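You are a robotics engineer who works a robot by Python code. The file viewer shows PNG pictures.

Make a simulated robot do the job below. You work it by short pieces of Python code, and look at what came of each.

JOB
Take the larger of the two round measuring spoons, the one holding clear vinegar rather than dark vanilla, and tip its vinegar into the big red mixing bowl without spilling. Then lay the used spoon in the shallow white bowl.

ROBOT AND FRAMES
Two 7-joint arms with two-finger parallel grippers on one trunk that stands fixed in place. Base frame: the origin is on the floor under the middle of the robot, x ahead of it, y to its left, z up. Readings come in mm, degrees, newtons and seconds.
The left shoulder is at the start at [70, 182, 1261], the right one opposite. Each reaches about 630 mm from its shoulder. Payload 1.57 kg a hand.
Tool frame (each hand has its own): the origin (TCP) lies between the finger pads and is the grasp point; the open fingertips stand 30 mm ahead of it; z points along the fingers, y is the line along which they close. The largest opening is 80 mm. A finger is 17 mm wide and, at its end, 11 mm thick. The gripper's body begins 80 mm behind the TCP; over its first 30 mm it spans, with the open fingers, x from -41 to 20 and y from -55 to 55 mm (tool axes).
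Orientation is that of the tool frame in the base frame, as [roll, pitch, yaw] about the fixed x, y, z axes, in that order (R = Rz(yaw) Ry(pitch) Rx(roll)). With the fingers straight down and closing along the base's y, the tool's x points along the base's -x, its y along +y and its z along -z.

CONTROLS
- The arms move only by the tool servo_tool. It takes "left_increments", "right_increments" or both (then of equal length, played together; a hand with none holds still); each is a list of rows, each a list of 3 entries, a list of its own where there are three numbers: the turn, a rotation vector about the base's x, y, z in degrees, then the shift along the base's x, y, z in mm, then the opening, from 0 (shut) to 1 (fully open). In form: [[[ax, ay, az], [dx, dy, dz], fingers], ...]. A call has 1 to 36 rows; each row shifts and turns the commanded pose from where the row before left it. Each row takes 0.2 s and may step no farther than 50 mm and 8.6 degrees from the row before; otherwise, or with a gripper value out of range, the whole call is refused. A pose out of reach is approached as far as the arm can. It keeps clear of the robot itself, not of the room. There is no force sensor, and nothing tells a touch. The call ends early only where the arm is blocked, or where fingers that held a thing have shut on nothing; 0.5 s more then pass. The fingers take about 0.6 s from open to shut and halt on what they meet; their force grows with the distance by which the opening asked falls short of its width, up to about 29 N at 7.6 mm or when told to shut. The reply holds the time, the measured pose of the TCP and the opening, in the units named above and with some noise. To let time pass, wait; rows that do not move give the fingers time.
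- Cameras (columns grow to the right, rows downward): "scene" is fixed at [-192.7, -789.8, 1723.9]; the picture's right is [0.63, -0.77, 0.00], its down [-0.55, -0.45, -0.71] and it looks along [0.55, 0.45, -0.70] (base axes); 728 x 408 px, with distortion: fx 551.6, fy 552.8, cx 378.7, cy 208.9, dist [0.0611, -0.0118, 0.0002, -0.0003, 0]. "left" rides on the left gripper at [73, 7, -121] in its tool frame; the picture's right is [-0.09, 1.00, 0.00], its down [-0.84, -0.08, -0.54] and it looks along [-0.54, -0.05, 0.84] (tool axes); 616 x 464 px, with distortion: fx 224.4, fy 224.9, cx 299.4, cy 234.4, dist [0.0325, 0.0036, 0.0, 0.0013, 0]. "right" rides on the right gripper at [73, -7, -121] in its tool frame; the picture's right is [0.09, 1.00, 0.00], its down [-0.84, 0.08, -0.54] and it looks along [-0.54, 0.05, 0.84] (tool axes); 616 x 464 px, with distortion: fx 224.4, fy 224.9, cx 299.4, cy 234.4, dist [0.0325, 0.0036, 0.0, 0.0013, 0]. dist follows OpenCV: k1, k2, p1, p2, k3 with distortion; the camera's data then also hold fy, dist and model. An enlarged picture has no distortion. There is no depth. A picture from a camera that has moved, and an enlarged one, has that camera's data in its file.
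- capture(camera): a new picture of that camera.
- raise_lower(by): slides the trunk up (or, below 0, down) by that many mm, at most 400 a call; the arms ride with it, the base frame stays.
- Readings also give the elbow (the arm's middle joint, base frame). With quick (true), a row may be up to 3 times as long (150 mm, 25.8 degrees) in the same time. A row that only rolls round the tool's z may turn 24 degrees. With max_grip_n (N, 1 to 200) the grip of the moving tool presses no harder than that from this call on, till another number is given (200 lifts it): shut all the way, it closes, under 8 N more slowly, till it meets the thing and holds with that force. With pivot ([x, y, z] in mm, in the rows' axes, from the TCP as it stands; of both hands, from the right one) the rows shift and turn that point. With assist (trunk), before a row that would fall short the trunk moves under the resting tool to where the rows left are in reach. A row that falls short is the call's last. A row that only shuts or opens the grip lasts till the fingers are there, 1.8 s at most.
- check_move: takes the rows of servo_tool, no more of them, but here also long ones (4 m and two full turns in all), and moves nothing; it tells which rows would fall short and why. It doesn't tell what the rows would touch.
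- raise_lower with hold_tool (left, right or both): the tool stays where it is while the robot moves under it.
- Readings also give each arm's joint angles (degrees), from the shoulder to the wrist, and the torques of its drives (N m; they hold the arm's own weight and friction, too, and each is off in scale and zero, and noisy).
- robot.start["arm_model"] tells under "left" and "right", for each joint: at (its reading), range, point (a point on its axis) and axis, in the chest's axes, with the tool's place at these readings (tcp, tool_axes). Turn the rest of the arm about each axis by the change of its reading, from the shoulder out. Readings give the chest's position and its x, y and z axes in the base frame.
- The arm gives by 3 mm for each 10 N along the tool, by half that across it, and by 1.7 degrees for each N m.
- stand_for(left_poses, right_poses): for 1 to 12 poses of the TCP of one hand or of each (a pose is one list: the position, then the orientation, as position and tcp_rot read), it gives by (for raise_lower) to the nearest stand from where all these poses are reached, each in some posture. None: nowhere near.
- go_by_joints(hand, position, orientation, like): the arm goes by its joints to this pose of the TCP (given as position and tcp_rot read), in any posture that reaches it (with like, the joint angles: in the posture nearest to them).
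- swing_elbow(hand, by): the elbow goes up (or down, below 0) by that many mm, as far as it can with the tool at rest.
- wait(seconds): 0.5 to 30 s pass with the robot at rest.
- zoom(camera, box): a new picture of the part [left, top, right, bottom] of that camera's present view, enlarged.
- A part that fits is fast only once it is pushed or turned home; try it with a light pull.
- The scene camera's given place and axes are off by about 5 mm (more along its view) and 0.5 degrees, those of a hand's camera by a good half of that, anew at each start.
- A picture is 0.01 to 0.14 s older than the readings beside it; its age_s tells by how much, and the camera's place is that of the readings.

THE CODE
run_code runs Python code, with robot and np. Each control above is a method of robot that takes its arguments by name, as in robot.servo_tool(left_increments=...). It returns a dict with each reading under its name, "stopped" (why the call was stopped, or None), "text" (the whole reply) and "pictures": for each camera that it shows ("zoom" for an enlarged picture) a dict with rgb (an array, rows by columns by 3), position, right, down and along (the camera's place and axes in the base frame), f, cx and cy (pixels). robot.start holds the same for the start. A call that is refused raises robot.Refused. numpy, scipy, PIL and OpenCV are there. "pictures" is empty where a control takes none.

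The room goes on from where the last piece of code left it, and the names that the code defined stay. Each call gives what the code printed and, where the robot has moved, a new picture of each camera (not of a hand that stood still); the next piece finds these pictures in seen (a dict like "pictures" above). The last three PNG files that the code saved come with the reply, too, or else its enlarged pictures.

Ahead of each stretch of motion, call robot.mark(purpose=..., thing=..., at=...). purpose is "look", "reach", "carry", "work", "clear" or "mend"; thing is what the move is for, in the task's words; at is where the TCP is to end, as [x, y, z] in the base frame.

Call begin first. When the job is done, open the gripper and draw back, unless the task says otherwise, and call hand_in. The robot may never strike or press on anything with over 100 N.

Request:
begin()

```text
The code runs in /workdir/runs/start0.
clock: 0.0
left_position: [276.0, -39.7, 1261.5]
left_tcp_rot: [-180.0, 0.0, -179.9]
left_opening: 80.0
left_joint angles: [124.1, -4.1, -73.3, 71.7, -59.8, 111.3, -93.1]
left_joint torques: [4.74, 2.32, 1.65, -1.35, 0.04, 0.08, -0.07]
left_elbow: [244.3, 147.9, 1388.2]
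right_position: [138.2, -184.2, 1328.4]
right_tcp_rot: [179.8, -0.1, -179.9]
right_opening: 79.9
right_joint angles: [23.3, 141.5, 40.1, 107.4, -11.6, 115.1, -132.6]
right_joint torques: [0.1, 1.43, 0.59, -2.26, -0.01, -0.01, 0.01]
right_elbow: [15.7, -306.6, 1431.8]
trunk travel left (down, up): [-899.0, 41.0]
chest position: [1.2, -1.0, 1262.6]
chest axes: [[1.0, 0.0, -0.0011], [0.0, 1.0, 0.0013], [0.0011, -0.0013, 1.0]]
at 0 s; pictures: scene, right, left
```

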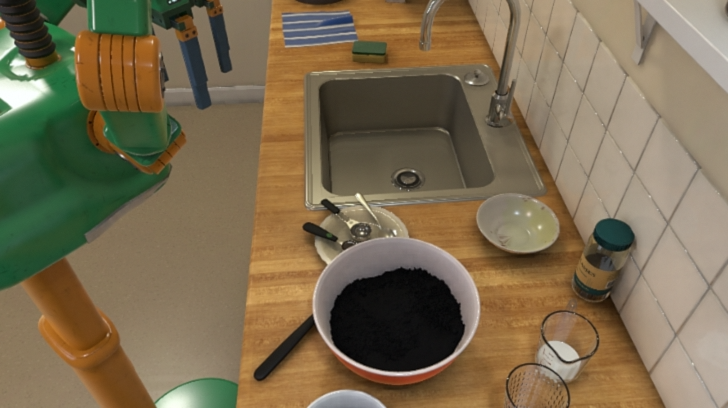

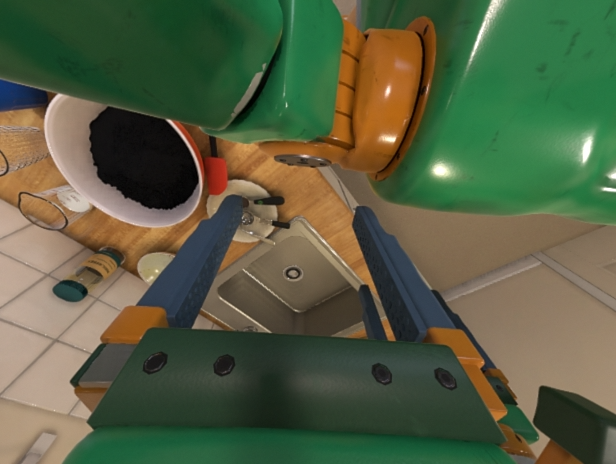

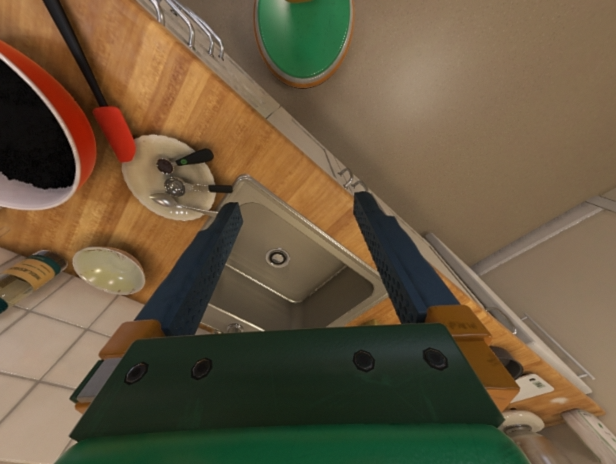

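```python
from PIL import Image
import json
print(robot.start.keys())
print(robot.start['arm_model'])
for k,p in robot.start['pictures'].items():
    print(k,{a:b for a,b in p.items() if a!='rgb'})
z1=robot.zoom(camera='scene',box=[290,180,420,270])
z2=robot.zoom(camera='left',box=[115,125,245,225])
z3=robot.zoom(camera='right',box=[195,170,305,255])
for z in (z1,z2,z3):
    print(z['text']); print({a:b for a,b in z['pictures']['zoom'].items() if a!='rgb'}, z['pictures']['zoom']['rgb'].shape)
```

```text
dict_keys(['stopped', 'text', 'clock', 'left_position', 'left_tcp_rot', 'left_opening', 'left_joint angles', 'left_joint torques', 'left_elbow', 'right_position', 'right_tcp_rot', 'right_opening', 'right_joint angles', 'right_joint torques', 'right_elbow', 'trunk travel left (down, up)', 'chest position', 'chest axes', 'pictures', 'arm_model'])
{'left': {'at': [124.1, -4.1, -73.32, 71.7, -59.79, 111.29, -93.1], 'range': [[-66.0, 170.0], [-23.0, 147.0], [-147.0, 147.0], [2.0, 144.0], [-164.0, 164.0], [-115.0, 115.0], [-172.0, 172.0]], 'point': [[68.6, 131.5, -0.3], [68.6, 183.7, -0.4], [122.7, 179.1, 36.3], [244.0, 146.9, 126.5], [266.4, 92.2, 160.6], [273.6, -35.2, 210.8], [273.7, -35.4, 155.8]], 'axis': [[0.0, -1.0, 0.0013], [-0.5615, 0.0011, 0.8274], [-0.8253, 0.0707, -0.5602], [0.521, -0.2873, -0.8038], [-0.0523, 0.9291, -0.3661], [0.9984, 0.0566, 0.0009], [-0.0011, 0.0032, 1.0]], 'slides': [False, False, False, False, False, False, False], 'tcp': [273.8, -35.9, 0.8], 'tool_axes': [[-1.0, -0.0026, -0.0011], [-0.0026, 1.0, -0.0032], [0.0011, -0.0032, -1.0]]}, 'right': {'at': [23.26, 141.55, 40.1, 107.39, -11.62, 115.13, -132.57], 'range': [[-66.0, 170.0], [-23.0, 147.0], [-147.0, 147.0], [2.0, 144.0], [-164.0, 164.0], [-115.0, 115.0], [-172.0, 172.0]], 'point': [[68.6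, -128.1, 0.0], [68.6, -180.3, 0.1], [48.3, -221.0, 47.3], [13.0, -304.6, 172.4], [49.5, -271.4, 219.6], [133.4, -179.9, 277.7], [133.4, -180.0, 222.7]], 'axis': [[0.0, -1.0, 0.0013], [-0.9183, -0.0005, -0.396], [-0.3101, -0.6209, 0.72], [-0.7798, 0.5993, 0.181], [0.6117, 0.6678, 0.4242], [-0.7369, 0.676, -0.0015], [0.0008, -0.0014, -1.0]], 'slides': [False, False, False, False, False, False, False], 'tcp': [133.5, -180.2, 67.7], 'tool_axes': [[-1.0, -0.0007, -0.0008], [-0.0007, 1.0, -0.0014], [0.0008, -0.0014, -1.0]]}}
scene {'position': array([-192.7, -789.8, 1723.9]), 'right': array([ 0.6333, -0.7739,  0.    ]), 'down': array([-0.5454, -0.4463, -0.7095]), 'along': array([ 0.5491,  0.4493, -0.7047]), 'f': 551.6, 'cx': 378.7, 'cy': 208.9, 'fy': 552.8, 'dist': array([ 0.0611, -0.0118,  0.0002, -0.0003,  0.    ]), 'model': 'radial', 'age_s': 0.045}
right {'position': array([  62.8, -190. , 1449.2]), 'right': array([-0.0934,  0.9956,  0.0013]), 'down': array([0.8371, 0.0779, 0.5415]), 'along': array([ 0.539 ,  0.0517, -0.8407]), 'f': 224.4, 'cx': 299.4, 'cy': 234.4, 'fy': 224.9, 'dist': array([0.0325, 0.0036, 0.    , 0.0013, 0.    ]), 'model': 'radial', 'age_s': 0.026}
left {'position': array([ 201.7,  -32.7, 1382.2]), 'right': array([ 8.890e-02,  9.961e-01, -5.000e-04]), 'down': array([ 0.8378, -0.0744,  0.5409]), 'along': array([ 0.5388, -0.0486, -0.8411]), 'f': 224.4, 'cx': 299.4, 'cy': 234.4, 'fy': 224.9, 'dist': array([0.0325, 0.0036, 0.    , 0.0013, 0.    ]), 'model': 'radial', 'age_s': 0.038}
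4.56 times; it has an f, cx and cy of its own
{'position': array([-192.7, -789.8, 1723.9]), 'right': array([ 0.6333, -0.7739,  0.    ]), 'down': array([-0.5454, -0.4463, -0.7095]), 'along': array([ 0.5491,  0.4493, -0.7047]), 'f': 2512.8, 'cx': 471.7, 'cy': 131.1, 'age_s': 0.045} (409, 728, 3)
4.67 times; it has an f, cx and cy of its own
{'position': array([ 201.7,  -32.7, 1382.2]), 'right': array([ 8.890e-02,  9.961e-01, -5.000e-04]), 'down': array([ 0.8378, -0.0744,  0.5409]), 'along': array([ 0.5388, -0.0486, -0.8411]), 'f': 1047.5, 'cx': 856.1, 'cy': 504.9, 'age_s': 0.038} (462, 616, 3)
5.46 times; it has an f, cx and cy of its own
{'position': array([  62.8, -190. , 1449.2]), 'right': array([-0.0934,  0.9956,  0.0013]), 'down': array([0.8371, 0.0779, 0.5415]), 'along': array([ 0.539 ,  0.0517, -0.8407]), 'f': 1224.9, 'cx': 576.0, 'cy': 349.8, 'age_s': 0.026} (462, 616, 3)
at 0 s; pictures: 002_zoom.png, 003_zoom.png, 004_zoom.png
```

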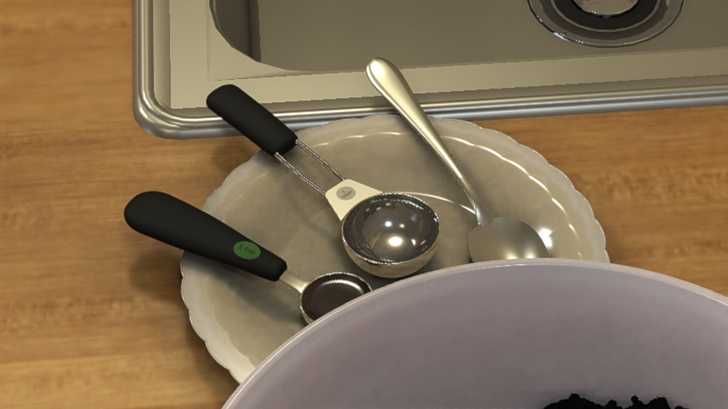

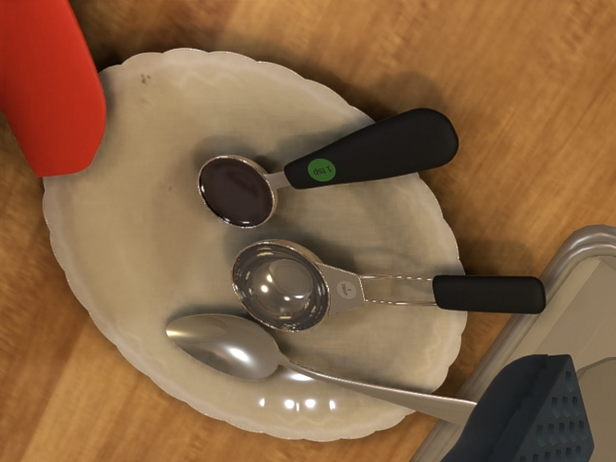

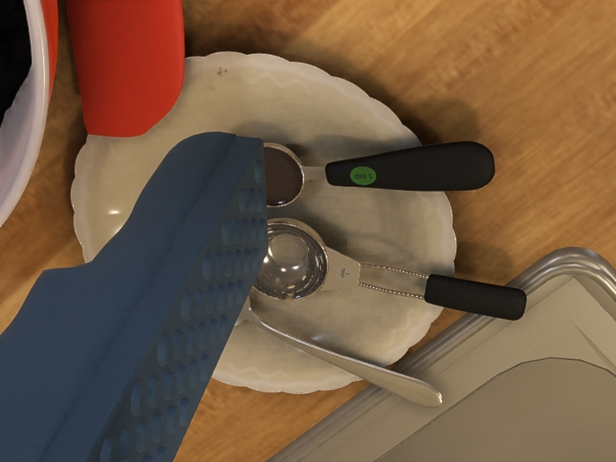

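```python
import cv2
from scipy.spatial.transform import Rotation as Rot
np.set_printoptions(precision=2,suppress=True)
def ray(p,u,v):
    if 'dist' in p:
        K=np.array([[p['f'],0,p['cx']],[0,p.get('fy',p['f']),p['cy']],[0,0,1]])
        x,y=cv2.undistortPoints(np.array([[[u,v]]],float),K,np.array(p['dist']))[0,0]
    else:
        x=(u-p['cx'])/p['f'];y=(v-p['cy'])/p['f']
    d=x*np.array(p['right'])+y*np.array(p['down'])+np.array(p['along'])
    return np.array(p['position'],float),d/np.linalg.norm(d)
def tri(*obs):
    A=np.zeros((3,3));b=np.zeros(3);rs=[]
    for p,u,v in obs:
        o,d=ray(p,u,v);M=np.eye(3)-np.outer(d,d);A+=M;b+=M@o;rs.append((o,d))
    X=np.linalg.solve(A,b)
    return X,np.array([np.linalg.norm(np.cross(X-o,d)) for o,d in rs])
def onz(p,u,v,z):
    o,d=ray(p,u,v);return o+d*(z-o[2])/d[2]
def proj(p,X):
    X=np.atleast_2d(np.array(X,float))-np.array(p['position'])
    c=np.stack([X@p['right'],X@p['down'],X@p['along']],1)
    K=np.array([[p['f'],0,p['cx']],[0,p.get('fy',p['f']),p['cy']],[0,0,1]])
    uv,_=cv2.projectPoints(c,np.zeros(3),np.zeros(3),K,np.array(p.get('dist',np.zeros(5)),float))
    return uv[:,0]
S1=z1['pictures']['zoom'];L1=z2['pictures']['zoom'];R1=z3['pictures']['zoom']
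S0=robot.start['pictures']['scene'];L0=robot.start['pictures']['left'];R0=robot.start['pictures']['right']
print('label',tri((S1,346,193),(L1,346,290),(R1,345,272)))
print('green',tri((S1,247,250),(L1,321,169),(R1,363,176)))
print('cup c',tri((S1,391,228),(L1,281,286)))
print('handle end',tri((S1,216,91),(L1,544,294),(R1,525,304)))
print('handle start',tri((S1,286,145),(L1,435,291),(R1,428,288)))
print('teaspoon end',tri((S1,374,60),(R1,441,400)))
z4=robot.zoom(camera='scene',box=[460,180,580,265])
z5=robot.zoom(camera='left',box=[55,230,165,310])
z6=robot.zoom(camera='scene',box=[230,200,560,408])
```

```text
label (array([ 353.03, -272.48,  941.82]), array([0.66, 1.54, 1.62]))
green (array([ 300.74, -263.43,  943.91]), array([0.74, 1.89, 2.22]))
cup c (array([ 348.53, -301.38,  941.38]), array([1.28, 1.28]))
handle end (array([ 362.69, -186.08,  942.32]), array([0.86, 1.75, 1.17]))
handle start (array([ 357.31, -233.23,  942.65]), array([0.97, 2.12, 1.92]))
teaspoon end (array([ 427.87, -224.3 ,  937.05]), array([0.03, 0.03]))
at 0 s; pictures: 005_zoom.png, 006_zoom.png, 007_zoom.png
```

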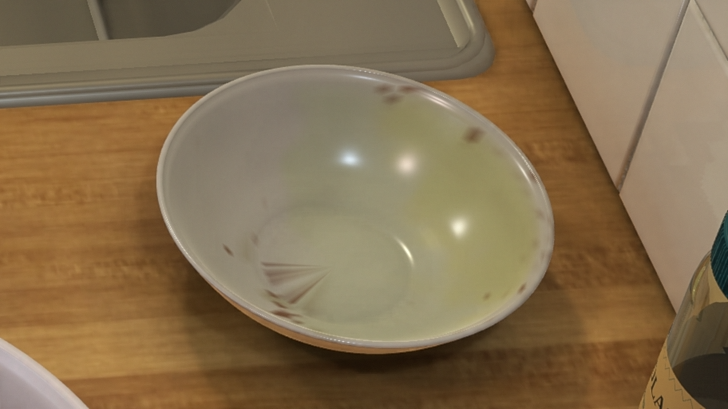

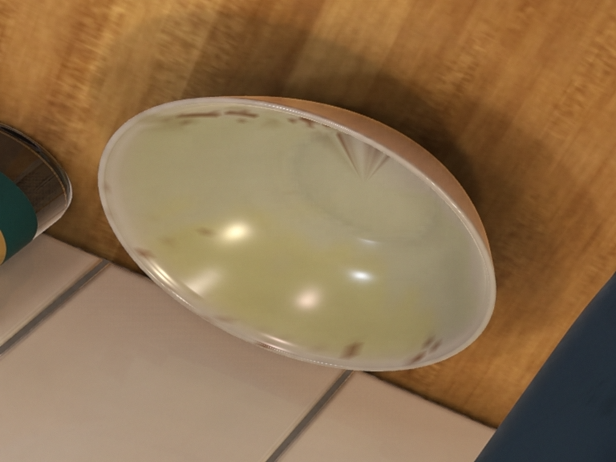

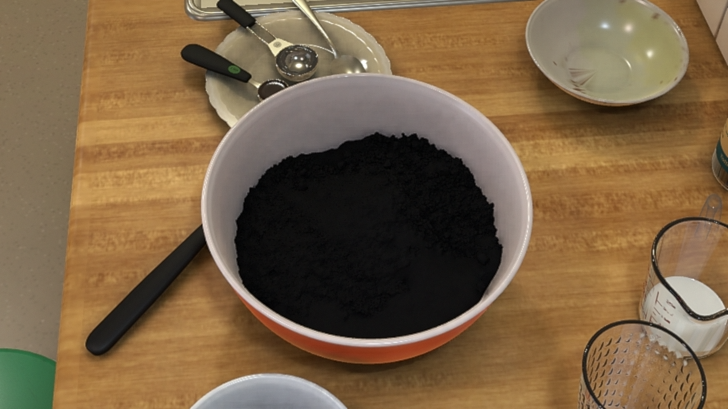

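```python
from scipy.optimize import least_squares
S4=z4['pictures']['zoom'];L5=z5['pictures']['zoom'];S6=z6['pictures']['zoom']
def fitcircle(obs,x0):
    def res(q):
        r=[]
        for p,pts in obs:
            for u,v in pts:
                X=onz(p,u,v,q[2]);r.append(np.hypot(X[0]-q[0],X[1]-q[1])-q[3])
        return r
    s=least_squares(res,x0);return s.x,np.std(s.fun)
print('white',fitcircle([(S4,[(157,185),(175,127),(230,81),(320,65),(420,83),(500,133),(553,225),(530,293),(460,338),(380,348),(290,330),(200,268)]),
 (L5,[(99,180),(125,122),(215,97),(320,116),(420,173),(495,290),(470,345),(380,371),(280,355),(180,305),(120,240)])],[500,-480,960,75]))
z7=robot.zoom(camera='right',box=[0,70,240,250]);R7=z7['pictures']['zoom']
z8=robot.zoom(camera='left',box=[0,0,280,215]);L8=z8['pictures']['zoom']
print('white bottom',tri((S4,328,270),(L5,364,180)))
print('plate',fitcircle([(S1,[(181,265),(200,205),(260,150),(330,121),(450,119),(530,148),(585,200),(608,258),(200,340),(238,382)]),
 (L1,[(44,210),(130,57),(200,49),(300,73),(430,185),(465,280),(450,375),(340,439),(230,420),(130,355),(70,285)]),
 (R1,[(72,200),(230,52),(330,75),(400,120),(456,240),(420,340),(290,392),(225,383)])],[340,-300,930,80]))
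print('cup',fitcircle([(S1,[(342,230),(355,205),(392,193),(425,203),(440,227),(425,254),(390,265),(357,255)]),
 (L1,[(233,277),(245,250),(275,240),(310,254),(331,295),(318,323),(290,333),(252,315)])],[348,-301,941,20]))
print('smallcup',fitcircle([(S1,[(301,303),(310,283),(337,272),(365,281)]),
 (L1,[(198,182),(205,162),(225,154),(258,166),(277,200),(268,222),(247,228),(213,213)])],[300,-301,941,15]))
print('small handle end',tri((S1,126,208),(L1,458,137),(R1,495,165)))
```

```text
white (array([ 543.35, -529.68,  960.  ,   77.49]), np.float64(1.0976268382920178))
white bottom (array([ 540.08, -528.34,  920.15]), array([0.55, 0.55]))
plate (array([ 340.98, -309.56,  934.29,   89.32]), np.float64(1.6351383139303721))
cup (array([ 349.  , -300.9 ,  940.97,   21.05]), np.float64(0.9961728402999735))
smallcup (array([ 307.62, -307.15,  934.97,   15.99]), np.float64(0.7679962452003891))
small handle end (array([ 291.49, -204.21,  939.8 ]), array([3.09, 0.82, 2.38]))
at 0 s; pictures: 008_zoom.png, 009_zoom.png
```

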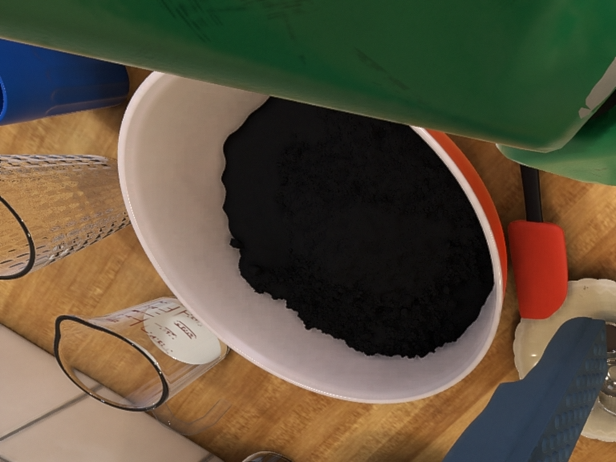

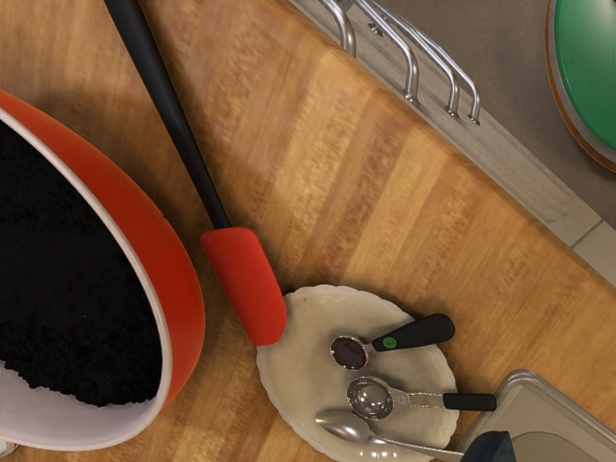

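```python
print('red',fitcircle([(S6,[(202,205),(222,143),(280,91),(365,73),(450,92),(510,145),(533,212),(515,275),(460,325),(370,346),(290,329),(225,272)]),
 (R7,[(118,160),(128,108),(150,75),(140,240),(200,322),(290,381),(380,403),(450,387),(495,335),(504,270),(480,205),(430,137)]),
 (L8,[(0,109),(70,168),(130,246),(165,320),(170,380),(140,432),(70,451),(10,444)])],[250,-500,1050,125]))
print('sink corner',tri((S1,148,128),(L1,577,232),(R1,566,251)))
print('drain',tri((S0,407,179),(L0,277,258),(R0,293,273)))
for n,(u,v) in dict(edge1=(262,130),edge2=(238,400),wall1=(500,80),wall2=(655,385),jar=(592,292),jug=(556,372),spat=(260,376)).items():
    print(n,onz(S0,u,v,915))
print('jar top',tri((S0,614,233),(R0,69,291)))
print('spatula blade',tri((L8,205,235),(R7,511,224)),tri((L8,258,345),(R7,522,318)))
print('fill',fitcircle([(S6,[(236,240),(250,190),(290,157),(380,135),(440,148),(480,190),(502,250)]),
 (R7,[(265,100),(224,148),(226,215),(245,280),(310,327),(400,357),(460,335)]),
 (L8,[(5,365),(60,393),(115,406),(150,400)])],[250,-500,1000,105]))
```

```text
red (array([ 217.15, -489.68, 1025.75,  127.28]), np.float64(1.3999032199836938))
sink corner (array([ 338.63, -168.32,  928.76]), array([2.  , 0.43, 1.84]))
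drain (array([ 698.39, -157.08,  753.17]), array([0.81, 1.17, 1.93]))
edge1 [468.   115.55 915.  ]
edge2 [ -19.48 -369.74  915.  ]
wall1 [1026.19 -215.48  915.  ]
wall2 [ 409.76 -851.44  915.  ]
jar [ 516.55 -703.47  915.  ]
jug [ 331.93 -725.08  915.  ]
spat [  28.16 -365.99  915.  ]
jar top (array([ 524.17, -696.39, 1057.98]), array([0.89, 0.89]))
spatula blade (array([ 208.47, -382.1 ,  938.94]), array([2.68, 2.68])) (array([ 293.81, -383.01,  939.76]), array([2.44, 2.44]))
fill (array([ 221.13, -491.55,  973.02,  104.56]), np.float64(4.001016659803897))
at 0 s; pictures: none, as the robot has not moved
```

```python
AM=robot.start['arm_model']
CH=np.array(robot.start['chest position']);CA=np.array(robot.start['chest axes']).T
def fk(q,hand='right',ch=None):
    m=AM[hand];R=np.eye(3);t=np.zeros(3);pts=[]
    for i in range(7):
        a=np.array(m['axis'][i]);a=a/np.linalg.norm(a);p=np.array(m['point'][i])
        pts.append(R@p+t)
        Ri=Rot.from_rotvec(a*np.radians(q[i]-m['at'][i])).as_matrix()
        t=R@(p-Ri@p)+t;R=R@Ri
    c=CH if ch is None else ch
    return CA@(R@np.array(m['tcp'])+t)+c,CA@R@np.array(m['tool_axes']).T,np.array(pts)@CA.T+c
LO,HI=np.array(AM['right']['range']).T
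def ik(P,R,q0,w=0.02):
    def res(q):
        p,r,_=fk(q)
        return np.r_[p-P,200*Rot.from_matrix(r@R.T).as_rotvec(),w*(q-q0)]
    s=least_squares(res,np.clip(q0,LO+.01,HI-.01),bounds=(LO,HI))
    return s.x,np.linalg.norm(s.fun[:6])
def toolR(yaw,lean):
    y,l=np.radians([yaw,lean]);h=np.array([np.cos(y),np.sin(y),0]);u=np.array([0,0,1.])
    x=np.cos(l)*h+np.sin(l)*u;z=np.sin(l)*h-np.cos(l)*u
    return np.stack([x,np.cross(z,x),z],1)
def pose(r,hand='right'):
    return np.array(r[hand+'_position'],float),Rot.from_euler('xyz',r[hand+'_tcp_rot'],degrees=True).as_matrix()
def mkrows(P0,R0,poses):
    rows=[]
    for P,R,g in poses:
        rows.append([np.degrees(Rot.from_matrix(R@R0.T).as_rotvec()).tolist(),(P-P0).tolist(),float(g)]);P0,R0=P,R
    return rows
def mj(s): s=np.clip(s,0,1);return 10*s**3-15*s**4+6*s**5
def sm(s): s=np.clip(s,0,1);return 3*s**2-2*s**3
def bez(pts,s):
    pts=[np.array(p,float) for p in pts]
    while len(pts)>1: pts=[a*(1-s)+b*s for a,b in zip(pts[:-1],pts[1:])]
    return pts[0]
def lim(rows): return max(np.linalg.norm(r[0]) for r in rows),max(np.linalg.norm(r[1]) for r in rows)
Pc,Rc=pose(robot.start);q0=np.array(robot.start['right_joint angles'])
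print(fk(q0)[0],Pc)
LEAN=42;YAW=-96.8
Rg=toolR(YAW,LEAN);G=np.array([361,-202,939.]);Pg=G-18*Rg[:,2]
Ppre=Pg-25*Rg[:,2]+[0,0,35]
N=20;poses=[]
for i in range(1,N+1):
    s=sm(i/N)
    P=bez([Pc,[260,-290,1290],[360,-290,1080],Ppre],s)
    poses.append((P,toolR(-180+(YAW+180)*sm(i/N/0.85),LEAN*sm((i/N-0.1)/0.9)),1-0.5*s))
rows=mkrows(Pc,Rc,poses);print(lim(rows))
q=q0
for P,R,g in poses:
    q,e=ik(P,R,q);pts=fk(q)[2];print(P.round(),q.round(),round(e,1),'elbow',pts[3].round(),'wrist',pts[5].round())
c=robot.check_move(right_increments=rows);print(c['text'])
z9=robot.zoom(camera='scene',box=[315,192,385,246])
z10=robot.zoom(camera='scene',box=[120,0,280,130])
```

```text
[ 134.74 -181.2  1329.93] [ 138.2 -184.2 1328.4]
(np.float64(8.010222492408236), np.float64(35.17820562624136))
[ 141. -186. 1328.] [  22.  140.   40.  108.  -14.  115. -134.] 0.0 elbow [  18. -310. 1433.] wrist [ 141. -186. 1538.]
[ 148. -193. 1325.] [  21.  139.   40.  108.  -16.  115. -137.] 0.0 elbow [  24. -315. 1431.] wrist [ 148. -193. 1535.]
[ 160. -202. 1320.] [  18.  136.   40.  108.  -20.  115. -141.] 0.0 elbow [  34. -322. 1427.] wrist [ 162. -202. 1530.]
[ 175. -214. 1311.] [  14.  134.   39.  108.  -24.  115. -147.] 0.0 elbow [  47. -330. 1423.] wrist [ 181. -213. 1521.]
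[ 193. -226. 1299.] [   9.  131.   39.  108.  -29.  114. -154.] 0.0 elbow [  63. -336. 1418.] wrist [ 204. -223. 1509.]
[ 213. -238. 1283.] [   3.  130.   39.  108.  -35.  113. -163.] 0.0 elbow [  80. -340. 1414.] wrist [ 231. -230. 1492.]
[ 234. -248. 1262.] [  -4.  129.   39.  107.  -41.  110. -172.] 0.0 elbow [  99. -342. 1410.] wrist [ 259. -233. 1470.]
[ 255. -256. 1237.] [ -25.  123.   57.  107.  -51.  115. -172.] 2.1 elbow [ 138. -354. 1380.] wrist [ 286. -230. 1443.]
[ 276. -261. 1210.] [ -41.  123.   69.  110.  -59.  115. -172.] 14.1 elbow [ 165. -354. 1359.] wrist [ 303. -214. 1409.]
[ 295. -262. 1181.] [ -55.  125.   77.  113.  -67.  115. -172.] 25.5 elbow [ 190. -348. 1340.] wrist [ 316. -192. 1374.]
[ 313. -260. 1151.] [ -66.  129.   81.  114.  -75.  115. -172.] 35.2 elbow [ 213. -337. 1322.] wrist [ 324. -168. 1339.]
[ 327. -254. 1121.] [ -66.  135.   72.  116.  -80.  109. -172.] 45.0 elbow [ 228. -320. 1325.] wrist [ 324. -142. 1304.]
[ 340. -244. 1094.] [ -66.  143.   63.  116.  -85.  101. -172.] 49.7 elbow [ 244. -298. 1329.] wrist [ 323. -121. 1268.]
[ 349. -233. 1070.] [ -66.  147.   56.  118.  -89.   95. -172.] 51.7 elbow [ 252. -285. 1330.] wrist [ 316. -113. 1242.]
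[ 356. -220. 1049.] [ -66.  147.   52.  121.  -93.   90. -172.] 58.4 elbow [ 252. -285. 1328.] wrist [ 306. -117. 1230.]
[ 360. -206. 1033.] [ -66.  147.   50.  123.  -96.   87. -172.] 68.6 elbow [ 252. -286. 1328.] wrist [ 300. -120. 1222.]
[ 363. -193. 1021.] [ -66.  147.   49.  123.  -98.   84. -172.] 79.5 elbow [ 252. -286. 1327.] wrist [ 297. -121. 1218.]
[ 364. -183. 1012.] [ -66.  147.   49.  124.  -98.   83. -172.] 88.9 elbow [ 252. -286. 1327.] wrist [ 296. -122. 1217.]
[ 364. -176. 1008.] [ -66.  147.   49.  124.  -98.   82. -172.] 95.3 elbow [ 252. -286. 1327.] wrist [ 296. -122. 1217.]
[ 364. -173. 1006.] [ -66.  147.   49.  124.  -98.   82. -172.] 97.6 elbow [ 252. -286. 1327.] wrist [ 296. -122. 1217.]
right hand would fall short: row 9, 10, 11, 17, 18, 19 (row 9: the arm would meet the robot's body; short by 35.0 mm and 8.0 degrees; another posture of the arm reaches the last pose; with assist the robot looks for a place from which the rows are in reach)
at 0 s; pictures: scene, 011_zoom.png, 012_zoom.png
```

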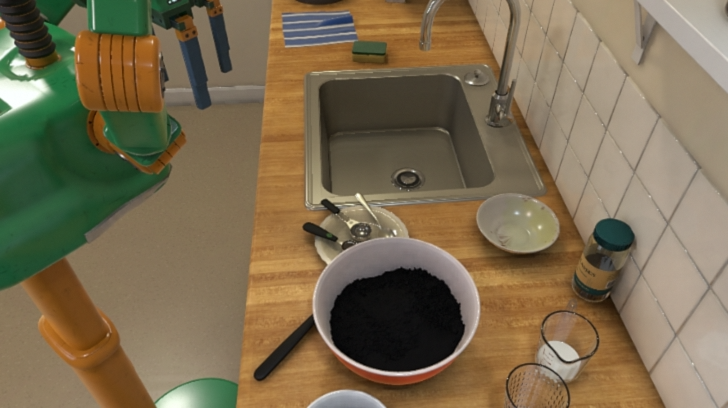

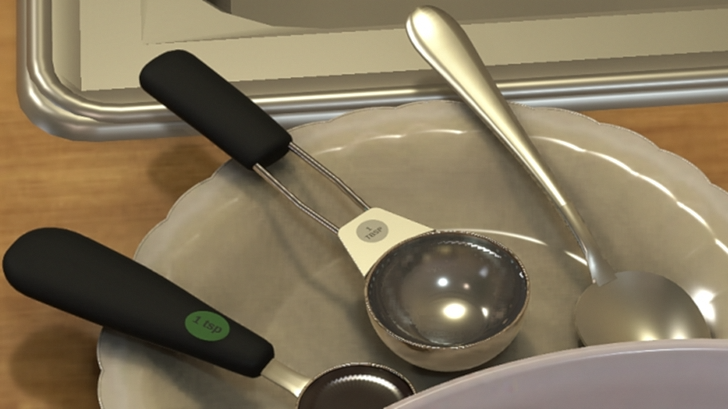

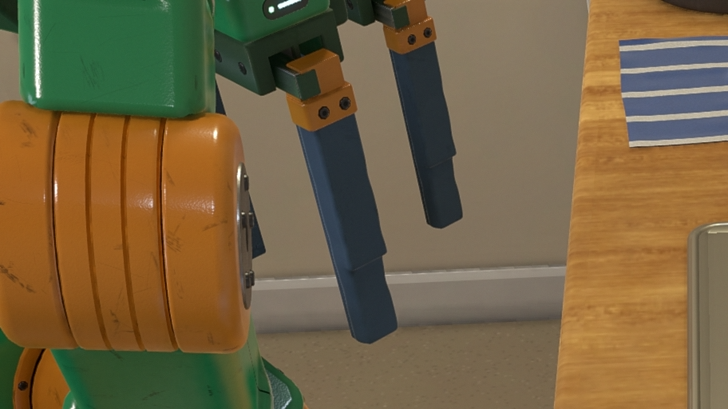

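```python
rng=np.random.default_rng(0)
FL=np.diag([-1,-1,1.])
def sols(P,R,n=25):
    out=[]
    for k in range(n):
        q,e=ik(P,R,rng.uniform(LO,HI),w=0.003)
        if e<0.5: out.append(q)
    out.sort(key=lambda q:(q[5]>0,fk(q)[2][3][2]))
    return out
def show(name,P,R,n=25):
    print(name,P.round())
    for q in sols(P,R,n):
        pts=fk(q)[2];print('  ',q.round(),'margin',np.minimum(q-LO,HI-q).min().round(),'elbow',pts[3].round(),'wrist',pts[5].round())
CUP=np.array([349,-301,941.])
cup_t=Rg.T@(CUP-Pg);print(cup_t)
show('grasp',Pg,Rg,40)
Rr=toolR(-100,LEAN);show('red',np.array([225,-480,1060])-Rr@cup_t,Rr)
Rw=toolR(-45,LEAN-13);show('white',np.array([543,-530,943])-Rw@cup_t,Rw)
```

```text
[75.45  0.19 83.24]
grasp [ 362. -190.  952.]
   [  28.  -16.  -13.   70.  -50. -115.  -79.] margin 0.0 elbow [ 188. -115. 1089.] wrist [ 379.  -50. 1108.]
   [  63.   13.  -90.   70.   50. -115.  -25.] margin 0.0 elbow [ 265. -208. 1165.] wrist [ 379.  -51. 1108.]
   [  63.   13.  -90.   70.   50. -115.  -25.] margin 0.0 elbow [ 265. -208. 1165.] wrist [ 379.  -51. 1108.]
   [  63.   13.  -90.   70.   50. -115.  -25.] margin 0.0 elbow [ 265. -208. 1165.] wrist [ 379.  -51. 1108.]
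   [ 28. -16. -13.  70. 130. 115. 101.] margin 0.0 elbow [ 188. -115. 1089.] wrist [ 379.  -51. 1108.]
   [ 28. -16. -13.  70. 130. 115. 101.] margin 0.0 elbow [ 188. -115. 1089.] wrist [ 379.  -51. 1108.]
   [ 27. -23.  -3.  70. 119. 109.  96.] margin 0.0 elbow [ 182.  -95. 1094.] wrist [ 379.  -51. 1108.]
   [  63.   13.  -90.   70. -130.  115.  155.] margin 0.0 elbow [ 265. -208. 1165.] wrist [ 379.  -50. 1108.]
   [  63.   13.  -90.   70. -130.  115.  155.] margin 0.0 elbow [ 265. -208. 1165.] wrist [ 379.  -50. 1108.]
   [  63.   13.  -90.   70. -130.  115.  155.] margin 0.0 elbow [ 265. -208. 1165.] wrist [ 379.  -50. 1108.]
   [  63.   13.  -90.   70. -130.  115.  155.] margin 0.0 elbow [ 265. -208. 1165.] wrist [ 379.  -50. 1108.]
   [  93.   -4. -147.   70.  -76.   79.  163.] margin 0.0 elbow [ 288. -155. 1256.] wrist [ 379.  -50. 1108.]
red [ 245. -370. 1071.]
   [ 111.   74. -124.  133.   69. -115.  -23.] margin 0.0 elbow [ 148. -386. 1279.] wrist [ 269. -232. 1227.]
   [-34. 147.   1. 133.  87. -68. -13.] margin 0.0 elbow [ 191. -300. 1402.] wrist [ 269. -232. 1227.]
   [-34. 147.   1. 133.  87. -68. -13.] margin 0.0 elbow [ 191. -300. 1402.] wrist [ 269. -232. 1227.]
   [ 22. -10.  21. 133. 111. 115.  30.] margin 0.0 elbow [ 170. -153. 1069.] wrist [ 269. -232. 1227.]
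   [ 26. -18.  27. 133. 107. 105.  27.] margin 5.0 elbow [ 180. -123. 1081.] wrist [ 269. -232. 1227.]
   [ 29. -23.  31. 133. 104. 100.  25.] margin 0.0 elbow [ 185. -107. 1091.] wrist [ 269. -232. 1227.]
   [ 29. -23.  31. 133. 104. 100.  25.] margin 0.0 elbow [ 185. -107. 1091.] wrist [ 269. -232. 1227.]
   [ 29. -23.  31. 133. 104. 100.  25.] margin 0.0 elbow [ 185. -107. 1091.] wrist [ 269. -232. 1227.]
   [ 29. -23.  31. 133. 104. 100.  25.] margin 0.0 elbow [ 185. -107. 1091.] wrist [ 269. -232. 1227.]
   [ 29. -23.  31. 133. 104. 100.  25.] margin 0.0 elbow [ 185. -107. 1091.] wrist [ 269. -232. 1227.]
   [ 29. -23.  31. 133. 104. 100.  25.] margin 0.0 elbow [ 185. -107. 1091.] wrist [ 269. -232. 1227.]
   [ 111.   74. -124.  133. -111.  115.  157.] margin 0.0 elbow [ 148. -386. 1279.] wrist [ 269. -232. 1227.]
   [ 111.   74. -124.  133. -111.  115.  157.] margin 0.0 elbow [ 148. -386. 1279.] wrist [ 269. -232. 1227.]
   [ 115.   73. -129.  133. -110.  113.  157.] margin 2.0 elbow [ 149. -385. 1284.] wrist [ 269. -232. 1227.]
   [-34. 147.   1. 133. -93.  68. 167.] margin 0.0 elbow [ 191. -300. 1402.] wrist [ 269. -232. 1227.]
white [ 468. -455.  979.]
   [  43.   35.   -1.   53.   14.  -74. -154.] margin 18.0 elbow [ 209. -306. 1147.] wrist [ 396. -383. 1163.]
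   [  44.   41.  -14.   53.   24.  -72. -148.] margin 24.0 elbow [ 203. -319. 1156.] wrist [ 396. -383. 1163.]
   [ 60.   8.  63.  53. -43. -65. 172.] margin 0.0 elbow [ 259. -233. 1164.] wrist [ 396. -383. 1163.]
   [ 60.   8.  63.  53. -43. -65. 172.] margin 0.0 elbow [ 259. -233. 1164.] wrist [ 396. -383. 1163.]
   [ 60.   8.  63.  53. -43. -65. 172.] margin 0.0 elbow [ 259. -233. 1164.] wrist [ 396. -383. 1163.]
   [ 60.   8.  63.  53. -43. -65. 172.] margin 0.0 elbow [ 259. -233. 1164.] wrist [ 396. -383. 1163.]
   [ 74.   5.  91.  53. -68. -53. 162.] margin 10.0 elbow [ 276. -223. 1201.] wrist [ 396. -383. 1163.]
   [ 79.   6. 101.  53. -77. -47. 160.] margin 12.0 elbow [ 280. -225. 1216.] wrist [ 396. -383. 1163.]
   [  73.   56.  -89.   53.   67.  -53. -127.] margin 45.0 elbow [ 204. -350. 1221.] wrist [ 396. -383. 1163.]
   [  78.   56. -100.   53.   72.  -50. -126.] margin 46.0 elbow [ 207. -349. 1229.] wrist [ 396. -383. 1163.]
   [  84.   55. -113.   53.   79.  -46. -124.] margin 34.0 elbow [ 211. -348. 1240.] wrist [ 396. -383. 1163.]
   [ 48.  19.  32.  53. 164.  74.   8.] margin 0.0 elbow [ 233. -264. 1141.] wrist [ 396. -383. 1163.]
   [ 50.  16.  38.  53. 158.  72.   4.] margin 6.0 elbow [ 239. -256. 1144.] wrist [ 396. -383. 1163.]
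   [  48.   47.  -30.   53. -145.   69.   39.] margin 19.0 elbow [ 200. -332. 1170.] wrist [ 396. -383. 1163.]
   [  54.   52.  -50.   53. -133.   64.   45.] margin 31.0 elbow [ 199. -343. 1188.] wrist [ 396. -383. 1163.]
   [ 69.   5.  83.  53. 119.  57. -16.] margin 28.0 elbow [ 272. -224. 1189.] wrist [ 396. -383. 1163.]
   [ 73.   5.  90.  53. 113.  53. -18.] margin 28.0 elbow [ 276. -223. 1200.] wrist [ 396. -383. 1163.]
   [  80.   55. -104.   53. -106.   49.   55.] margin 43.0 elbow [ 208. -349. 1232.] wrist [ 396. -383. 1163.]
   [  84.   55. -113.   53. -101.   46.   56.] margin 34.0 elbow [ 211. -348. 1239.] wrist [ 396. -383. 1163.]
   [  85.   54. -115.   53. -100.   46.   56.] margin 32.0 elbow [ 212. -347. 1241.] wrist [ 396. -383. 1163.]
   [  86.   54. -117.   53.  -99.   45.   56.] margin 30.0 elbow [ 213. -347. 1242.] wrist [ 396. -383. 1163.]
at 0 s; pictures: none, as the robot has not moved
```

```python
def ik_best(P,R,q0,ch=None):
    mid=(LO+HI)/2;half=(HI-LO)/2
    def res(q):
        p,r,_=fk(q,ch=ch)
        m=np.minimum(q-LO,HI-q)
        return np.r_[p-P,200*Rot.from_matrix(r@R.T).as_rotvec(),2*np.exp(-m/15),0.002*(q-q0)]
    s=least_squares(res,np.clip(q0,LO+.01,HI-.01),bounds=(LO,HI))
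    return s.x,np.linalg.norm(s.fun[:6])
def segd(a,b,c,d):
    t=np.linspace(0,1,25)[:,None];A=a+(b-a)*t;B=c+(d-c)*t
    return np.linalg.norm(A[:,None]-B[None],axis=2).min()
LF=(np.array([276,-90,1231.]),np.array([276,-95,1480.]))
def rep(name,P,R,q0):
    q,e=ik_best(P,R,q0);p,_,pts=fk(q)
    d=min(segd(pts[1],pts[3],*LF),segd(pts[3],pts[5],*LF),segd(pts[5],p,*LF))
    print(name,P.round(),q.round(),'err',round(e,1),'margin',np.minimum(q-LO,HI-q).min().round(),'elbow',pts[3].round(),'wrist',pts[5].round(),'dleft',d.round());return q
qs=np.array([75,15,-110,70,-110,100,-20.])
for L in (28,32,36,40):
    print('lean',L)
    Rg=toolR(YAW,L)@FL;Pg=G-18*Rg[:,2];cup_t=Rg.T@(CUP-Pg)
    q=rep(' grasp',Pg,Rg,qs)
    q=rep(' lift',Pg+[0,-20,100],Rg,q)
    Rr=toolR(-95,L)@FL;q=rep(' red',np.array([225,-480,1065])-Rr@cup_t,Rr,q)
    Rr=toolR(-75,L)@FL;q=rep(' red',np.array([225,-480,1065])-Rr@cup_t,Rr,q)
    Rw=toolR(-40,L-13)@FL;q=rep(' white',np.array([539,-527,943])-Rw@cup_t,Rw,np.array([80,55,-104,53,-106,49,-125.]))
```

```text
lean 28
 grasp [ 362. -194.  955.] [  86.   22. -117.   86. -100.   88.  -16.] err 0.0 margin 27.0 elbow [ 278. -246. 1238.] wrist [ 374.  -96. 1140.] dleft 103.0
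 lift [ 362. -214. 1055.] [ 109.   28. -122.   97.  -85.   92.  -20.] err 0.0 margin 23.0 elbow [ 264. -268. 1317.] wrist [ 374. -116. 1240.] dleft 94.0
 red [ 235. -372. 1079.] [ -2. 116. -11. 137. -99.  84. -37.] err 0.0 margin 7.0 elbow [  95. -380. 1354.] wrist [ 243. -274. 1264.] dleft 186.0
 red [ 197. -375. 1079.] [  77.  111.  -77.  144. -109.   97.  -72.] err 22.1 margin 0.0 elbow [  15. -393. 1280.] wrist [ 195. -301. 1271.] dleft 225.0
 white [ 461. -461.  981.] [  76.   40.  -84.   13.  -92.   63. -167.] err 8.3 margin 5.0 elbow [ 246. -306. 1221.] wrist [ 410. -419. 1183.] dleft 194.0
lean 32
 grasp [ 362. -193.  954.] [  86.   18. -119.   82. -100.   90.  -15.] err 0.0 margin 25.0 elbow [ 282. -230. 1235.] wrist [ 375.  -82. 1132.] dleft 97.0
 lift [ 362. -213. 1054.] [ 108.   24. -124.   95.  -85.   94.  -19.] err 0.0 margin 21.0 elbow [ 270. -254. 1316.] wrist [ 375. -102. 1232.] dleft 88.0
 red [ 235. -371. 1078.] [ 116.   89. -118.  138. -111.  114.  -39.] err 0.1 margin 1.0 elbow [  97. -399. 1264.] wrist [ 245. -260. 1256.] dleft 173.0
 red [ 197. -374. 1078.] [  83.  107.  -83.  144. -113.  102.  -69.] err 30.7 margin 0.0 elbow [  29. -397. 1270.] wrist [ 203. -292. 1265.] dleft 214.0
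 white [ 460. -460.  981.] [  76.   46.  -91.   25.  -91.   59. -159.] err 0.1 margin 13.0 elbow [ 232. -323. 1223.] wrist [ 407. -416. 1179.] dleft 204.0
lean 36
 grasp [ 362. -191.  954.] [  85.   14. -121.   78.  -99.   92.  -15.] err 0.0 margin 23.0 elbow [ 285. -214. 1231.] wrist [ 377.  -69. 1123.] dleft 91.0
 lift [ 362. -211. 1054.] [ 108.   20. -126.   92.  -84.   95.  -18.] err 0.0 margin 20.0 elbow [ 275. -239. 1314.] wrist [ 377.  -89. 1223.] dleft 83.0
 red [ 235. -370. 1078.] [ 124.   84. -130.  139. -112.  114.  -34.] err 0.1 margin 1.0 elbow [ 111. -397. 1273.] wrist [ 246. -247. 1247.] dleft 160.0
 red [ 197. -373. 1078.] [  86.  102.  -89.  144. -117.  107.  -64.] err 38.5 margin 0.0 elbow [  47. -400. 1265.] wrist [ 211. -281. 1256.] dleft 201.0
 white [ 459. -460.  980.] [  78.   55.  -97.   44.  -96.   54. -145.] err 0.0 margin 27.0 elbow [ 211. -346. 1229.] wrist [ 396. -407. 1173.] dleft 216.0
lean 40
 grasp [ 362. -191.  953.] [  83.    9. -123.   73.  -98.   94.  -16.] err 0.0 margin 21.0 elbow [ 286. -198. 1225.] wrist [ 378.  -56. 1114.] dleft 85.0
 lift [ 362. -211. 1053.] [ 107.   16. -127.   90.  -84.   97.  -17.] err 0.0 margin 18.0 elbow [ 280. -224. 1311.] wrist [ 378.  -76. 1214.] dleft 77.0
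 red [ 235. -369. 1077.] [ 124.   79. -135.  140. -112.  114.  -28.] err 0.1 margin 1.0 elbow [ 127. -392. 1282.] wrist [ 247. -235. 1238.] dleft 147.0
 red [ 196. -372. 1077.] [  95.   96. -102.  144. -121.  112.  -58.] err 45.0 margin 0.0 elbow [  69. -401. 1258.] wrist [ 220. -266. 1244.] dleft 184.0
 white [ 458. -459.  980.] [  76.   59.  -96.   54. -105.   50. -136.] err 0.0 margin 36.0 elbow [ 196. -358. 1229.] wrist [ 385. -398. 1167.] dleft 221.0
at 0 s; pictures: none, as the robot has not moved
```

```python
L=36
Rg=toolR(YAW,L)@FL;Pg=G-18*Rg[:,2];cup_t=Rg.T@(CUP-Pg)
def Rz(a): return Rot.from_euler('z',a,degrees=True).as_matrix()
def pourR(yaw0,phi,T,dyaw,Rlevel=None):
    a=np.radians(yaw0+phi+90);ax=np.array([np.cos(a),np.sin(a),0])
    R0_=toolR(yaw0,L)@FL if Rlevel is None else Rlevel
    return Rz(dyaw)@Rot.from_rotvec(ax*np.radians(T)).as_matrix()@R0_
def box(x,y,z,n=4): return np.array([[a,b,c] for a in np.linspace(*x,n) for b in np.linspace(*y,n) for c in np.linspace(*z,n)])
HAND=np.vstack([box((-10,10),(-25,25),(-80,30),6),box((-41,20),(-55,55),(-110,-80)),box((-45,45),(-55,55),(-210,-110)),box((40,100),(-35,25),(-150,-105))])
RB=np.array([217,-490,1026.]);RR=127.5
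def rimclear(P,R):
    X=HAND@R.T+P;r=np.hypot(X[:,0]-RB[0],X[:,1]-RB[1])
    return np.hypot(r-RR,np.maximum(X[:,2]-RB[2],0)).min()
qr=np.array([110,50,-120,110,-100,100,-20.])
for y0 in (-110,-120,-130):
    R=toolR(y0,L)@FL;qr=rep('red %d'%y0,np.array([228,-482,1065])-R@cup_t,R,qr)
for phi in (-55,-40,-25,25,40,55):
    for psi in (50,60,70,80):
        R=pourR(-120,phi,105,0);w=R@(np.array([0,0,-210])-cup_t)
        dy=(psi-np.degrees(np.arctan2(w[1],w[0]))+180)%360-180
        R=pourR(-120,phi,105,dy);P=np.array([228,-482,1030])-R@cup_t
        q0_=qr.copy();q0_[6]+=np.sign(phi)*100
        best=None
        rep('phi %d psi %d dyaw %d clr %d'%(phi,psi,dy,rimclear(P,R)),P,R,q0_)
```

```text
red -110 [ 266. -378. 1078.] [ 123.   71. -132.  119. -102.  108.  -26.] err 0.0 margin 7.0 elbow [ 152. -382. 1297.] wrist [ 308. -262. 1247.] dleft 175.0
red -120 [ 283. -387. 1078.] [ 119.   64. -132.  105.  -97.  106.  -25.] err 0.0 margin 9.0 elbow [ 173. -371. 1303.] wrist [ 345. -280. 1247.] dleft 202.0
red -130 [ 299. -398. 1078.] [ 115.   59. -131.   89.  -92.  105.  -26.] err 0.0 margin 10.0 elbow [ 192. -359. 1304.] wrist [ 378. -303. 1247.] dleft 221.0
phi -55 psi 50 dyaw -92 clr 37 [ 317. -450. 1088.] [  99.   27. -147.  131.  -89.  115. -172.] err 207.8 margin 0.0 elbow [ 270. -270. 1274.] wrist [ 230. -136. 1127.] dleft 111.0
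phi -55 psi 60 dyaw -82 clr 37 [ 310. -435. 1088.] [ 100.   21. -147.  140.  -86.  115. -172.] err 188.9 margin 0.0 elbow [ 278. -248. 1281.] wrist [ 200. -123. 1141.] dleft 100.0
phi -55 psi 70 dyaw -72 clr 37 [ 301. -421. 1088.] [ 100.   15. -147.  144.  -84.  115. -172.] err 168.9 margin 0.0 elbow [ 284. -227. 1280.] wrist [ 180. -116. 1146.] dleft 94.0
phi -55 psi 80 dyaw -62 clr 37 [ 289. -410. 1088.] [  97.   10. -147.  144.  -83.  115. -172.] err 150.9 margin 0.0 elbow [ 288. -206. 1272.] wrist [ 168. -107. 1141.] dleft 85.0
phi -40 psi 50 dyaw -116 clr 63 [ 302. -456. 1108.] [ 103.   34. -147.  126.  -92.  115. -172.] err 177.8 margin 0.0 elbow [ 258. -293. 1287.] wrist [ 262. -157. 1136.] dleft 114.0
phi -40 psi 60 dyaw -106 clr 63 [ 296. -443. 1108.] [ 105.   28. -147.  135.  -90.  115. -172.] err 162.9 margin 0.0 elbow [ 266. -274. 1296.] wrist [ 233. -138. 1149.] dleft 99.0
phi -40 psi 70 dyaw -96 clr 62 [ 288. -432. 1108.] [ 107.   23. -147.  144.  -88.  115. -172.] err 146.9 margin 0.0 elbow [ 272. -256. 1305.] wrist [ 202. -128. 1163.] dleft 96.0
phi -40 psi 80 dyaw -86 clr 61 [ 279. -422. 1108.] [ 105.   18. -147.  144.  -87.  115. -172.] err 132.4 margin 0.0 elbow [ 279. -237. 1298.] wrist [ 193. -120. 1157.] dleft 92.0
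phi -25 psi 50 dyaw -141 clr 78 [ 283. -459. 1123.] [ 107.   41. -147.  120.  -95.  115. -172.] err 146.5 margin 0.0 elbow [ 241. -314. 1296.] wrist [ 293. -185. 1148.] dleft 127.0
phi -25 psi 60 dyaw -131 clr 77 [ 279. -450. 1123.] [ 109.   37. -147.  127.  -94.  115. -172.] err 136.6 margin 0.0 elbow [ 249. -302. 1303.] wrist [ 269. -164. 1156.] dleft 106.0
phi -25 psi 70 dyaw -121 clr 77 [ 272. -442. 1123.] [ 111.   32. -147.  137.  -92.  115. -172.] err 126.8 margin 0.0 elbow [ 255. -287. 1315.] wrist [ 239. -146. 1170.] dleft 90.0
phi -25 psi 80 dyaw -111 clr 77 [ 265. -434. 1123.] [ 113.   28. -147.  144.  -91.  115. -172.] err 117.2 margin 0.0 elbow [ 261. -272. 1322.] wrist [ 214. -136. 1178.] dleft 91.0
phi 25 psi 50 dyaw 121 clr 76 [ 241. -423. 1123.] [ 105.   43. -147.   67.  -90.  115.  172.] err 38.9 margin 0.0 elbow [ 238. -320. 1289.] wrist [ 410. -317. 1182.] dleft 201.0
phi 25 psi 60 dyaw 131 clr 76 [ 230. -422. 1123.] [ 111.   47. -147.   81.  -95.  115.  172.] err 48.3 margin 0.0 elbow [ 224. -333. 1301.] wrist [ 390. -300. 1188.] dleft 209.0
phi 25 psi 70 dyaw 141 clr 75 [ 220. -422. 1123.] [ 116.   54. -147.   96. -103.  115.  172.] err 58.3 margin 0.0 elbow [ 202. -351. 1307.] wrist [ 359. -287. 1195.] dleft 216.0
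phi 25 psi 80 dyaw 151 clr 74 [ 210. -425. 1123.] [ 119.   61. -147.  109. -113.  115.  172.] err 67.1 margin 0.0 elbow [ 180. -367. 1303.] wrist [ 326. -277. 1194.] dleft 197.0
phi 40 psi 50 dyaw 95 clr 62 [ 241. -404. 1108.] [  85.   29. -147.   32.  -87.  115.  172.] err 61.8 margin 0.0 elbow [ 264. -278. 1227.] wrist [ 439. -325. 1136.] dleft 173.0
phi 40 psi 60 dyaw 105 clr 61 [ 227. -403. 1108.] [  89.   32. -147.   44.  -90.  115.  172.] err 78.1 margin 0.0 elbow [ 262. -285. 1241.] wrist [ 433. -313. 1136.] dleft 178.0
phi 40 psi 70 dyaw 115 clr 60 [ 214. -405. 1108.] [ 101.   40. -147.   66.  -95.  115.  172.] err 97.1 margin 0.0 elbow [ 246. -312. 1277.] wrist [ 410. -303. 1159.] dleft 195.0
phi 40 psi 80 dyaw 125 clr 58 [ 201. -408. 1108.] [ 121.   65. -147.  105. -116.  115.  172.] err 106.4 margin 0.0 elbow [ 167. -375. 1299.] wrist [ 328. -302. 1199.] dleft 221.0
phi 55 psi 50 dyaw 72 clr 37 [ 244. -389. 1088.] [  66.   18. -147.    2.  -92.  115.  172.] err 63.6 margin 0.0 elbow [ 256. -235. 1158.] wrist [ 434. -304. 1092.] dleft 155.0
phi 55 psi 60 dyaw 82 clr 38 [ 228. -387. 1088.] [  63.   16. -147.    2.  -95.  115.  172.] err 74.7 margin 0.0 elbow [ 252. -228. 1149.] wrist [ 429. -290. 1073.] dleft 154.0
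phi 55 psi 70 dyaw 92 clr 38 [ 211. -389. 1088.] [  60.   14. -147.    2.  -99.  115.  172.] err 95.5 margin 0.0 elbow [ 247. -221. 1139.] wrist [ 422. -278. 1053.] dleft 155.0
phi 55 psi 80 dyaw 102 clr 38 [ 195. -393. 1088.] [ 102.  112. -126.  144. -164.  115.  172.] err 139.2 margin 0.0 elbow [   7. -390. 1236.] wrist [ 180. -295. 1190.] dleft 225.0
at 0 s; pictures: none, as the robot has not moved
```

```python
for phi in (-65,-55,-40,40,55):
    for psi in (50,60,70,80):
        R=pourR(-120,phi,105,0);w=R@(np.array([0,0,-210])-cup_t)
        dy=(psi-np.degrees(np.arctan2(w[1],w[0]))+180)%360-180
        R=pourR(-120,phi,105,dy);P=np.array([228,-482,1030])-R@cup_t
        q0_=qr.copy();q0_[6]-=np.sign(phi)*100
        rep('phi %d psi %d dyaw %d clr %d'%(phi,psi,dy,rimclear(P,R)),P,R,q0_)
```

```text
phi -65 psi 50 dyaw -78 clr 19 [ 325. -447. 1072.] [  80.   28. -139.   50. -116.  114.   81.] err 0.1 margin 1.0 elbow [ 264. -271. 1212.] wrist [ 416. -258. 1078.] dleft 169.0
phi -65 psi 60 dyaw -68 clr 19 [ 317. -431. 1072.] [  89.   31. -147.   76. -114.  115.   96.] err 0.1 margin 0.0 elbow [ 263. -282. 1239.] wrist [ 374. -229. 1078.] dleft 176.0
phi -65 psi 70 dyaw -58 clr 19 [ 307. -416. 1072.] [  91.   34. -147.   90. -119.  115.  102.] err 16.9 margin 0.0 elbow [ 259. -292. 1248.] wrist [ 342. -213. 1081.] dleft 177.0
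phi -65 psi 80 dyaw -48 clr 19 [ 294. -403. 1072.] [  93.   37. -147.  101. -125.  115.  105.] err 37.5 margin 0.0 elbow [ 253. -302. 1253.] wrist [ 313. -203. 1086.] dleft 172.0
phi -55 psi 50 dyaw -92 clr 37 [ 317. -450. 1088.] [  90.   34. -141.   63. -112.  115.   92.] err 0.1 margin 0.0 elbow [ 259. -291. 1244.] wrist [ 411. -264. 1112.] dleft 182.0
phi -55 psi 60 dyaw -82 clr 37 [ 310. -435. 1088.] [  97.   36. -146.   85. -113.  115.  104.] err 0.1 margin 0.0 elbow [ 254. -300. 1266.] wrist [ 371. -235. 1112.] dleft 186.0
phi -55 psi 70 dyaw -72 clr 37 [ 301. -421. 1088.] [  99.   39. -147.   99. -119.  115.  109.] err 14.9 margin 0.0 elbow [ 248. -310. 1272.] wrist [ 338. -219. 1115.] dleft 174.0
phi -55 psi 80 dyaw -62 clr 37 [ 289. -410. 1088.] [ 101.   43. -147.  109. -125.  115.  111.] err 34.0 margin 0.0 elbow [ 239. -320. 1276.] wrist [ 309. -210. 1120.] dleft 164.0
phi -40 psi 50 dyaw -116 clr 63 [ 302. -456. 1108.] [ 101.   41. -143.   75. -109.  115.  107.] err 0.1 margin 0.0 elbow [ 244. -314. 1279.] wrist [ 401. -276. 1156.] dleft 197.0
phi -40 psi 60 dyaw -106 clr 63 [ 296. -443. 1108.] [ 107.   44. -147.   94. -112.  115.  115.] err 0.7 margin 0.0 elbow [ 234. -324. 1294.] wrist [ 363. -250. 1156.] dleft 191.0
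phi -40 psi 70 dyaw -96 clr 62 [ 288. -432. 1108.] [ 109.   48. -147.  106. -119.  115.  118.] err 14.8 margin 0.0 elbow [ 224. -334. 1297.] wrist [ 333. -235. 1157.] dleft 172.0
phi -40 psi 80 dyaw -86 clr 61 [ 279. -422. 1108.] [ 111.   52. -147.  117. -126.  115.  117.] err 31.4 margin 0.0 elbow [ 211. -346. 1297.] wrist [ 304. -227. 1161.] dleft 156.0
phi 40 psi 50 dyaw 95 clr 62 [ 241. -404. 1108.] [ 103.   40. -147.   77.  -84.  115. -156.] err 34.1 margin 0.0 elbow [ 244. -314. 1283.] wrist [ 395. -279. 1153.] dleft 197.0
phi 40 psi 60 dyaw 105 clr 61 [ 227. -403. 1108.] [ 106.   43. -147.   92.  -88.  115. -150.] err 32.7 margin 0.0 elbow [ 237. -321. 1290.] wrist [ 366. -252. 1150.] dleft 194.0
phi 40 psi 70 dyaw 115 clr 60 [ 214. -405. 1108.] [ 107.   45. -147.  104.  -93.  115. -145.] err 38.6 margin 0.0 elbow [ 231. -327. 1292.] wrist [ 335. -230. 1147.] dleft 172.0
phi 40 psi 80 dyaw 125 clr 58 [ 201. -408. 1108.] [ 107.   46. -147.  115.  -97.  115. -141.] err 51.1 margin 0.0 elbow [ 228. -330. 1291.] wrist [ 305. -212. 1146.] dleft 152.0
phi 55 psi 50 dyaw 72 clr 37 [ 244. -389. 1088.] [  95.   35. -147.   72.  -81.  115. -140.] err 39.0 margin 0.0 elbow [ 257. -297. 1260.] wrist [ 397. -263. 1117.] dleft 185.0
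phi 55 psi 60 dyaw 82 clr 38 [ 228. -387. 1088.] [  98.   37. -147.   87.  -84.  115. -132.] err 32.3 margin 0.0 elbow [ 253. -302. 1268.] wrist [ 367. -235. 1114.] dleft 186.0
phi 55 psi 70 dyaw 92 clr 38 [ 211. -389. 1088.] [  99.   39. -147.  101.  -89.  115. -125.] err 33.7 margin 0.0 elbow [ 249. -308. 1271.] wrist [ 331. -212. 1112.] dleft 170.0
phi 55 psi 80 dyaw 102 clr 38 [ 195. -393. 1088.] [  98.   39. -147.  112.  -92.  115. -118.] err 43.7 margin 0.0 elbow [ 247. -311. 1269.] wrist [ 295. -194. 1111.] dleft 155.0
at 0 s; pictures: none, as the robot has not moved
```

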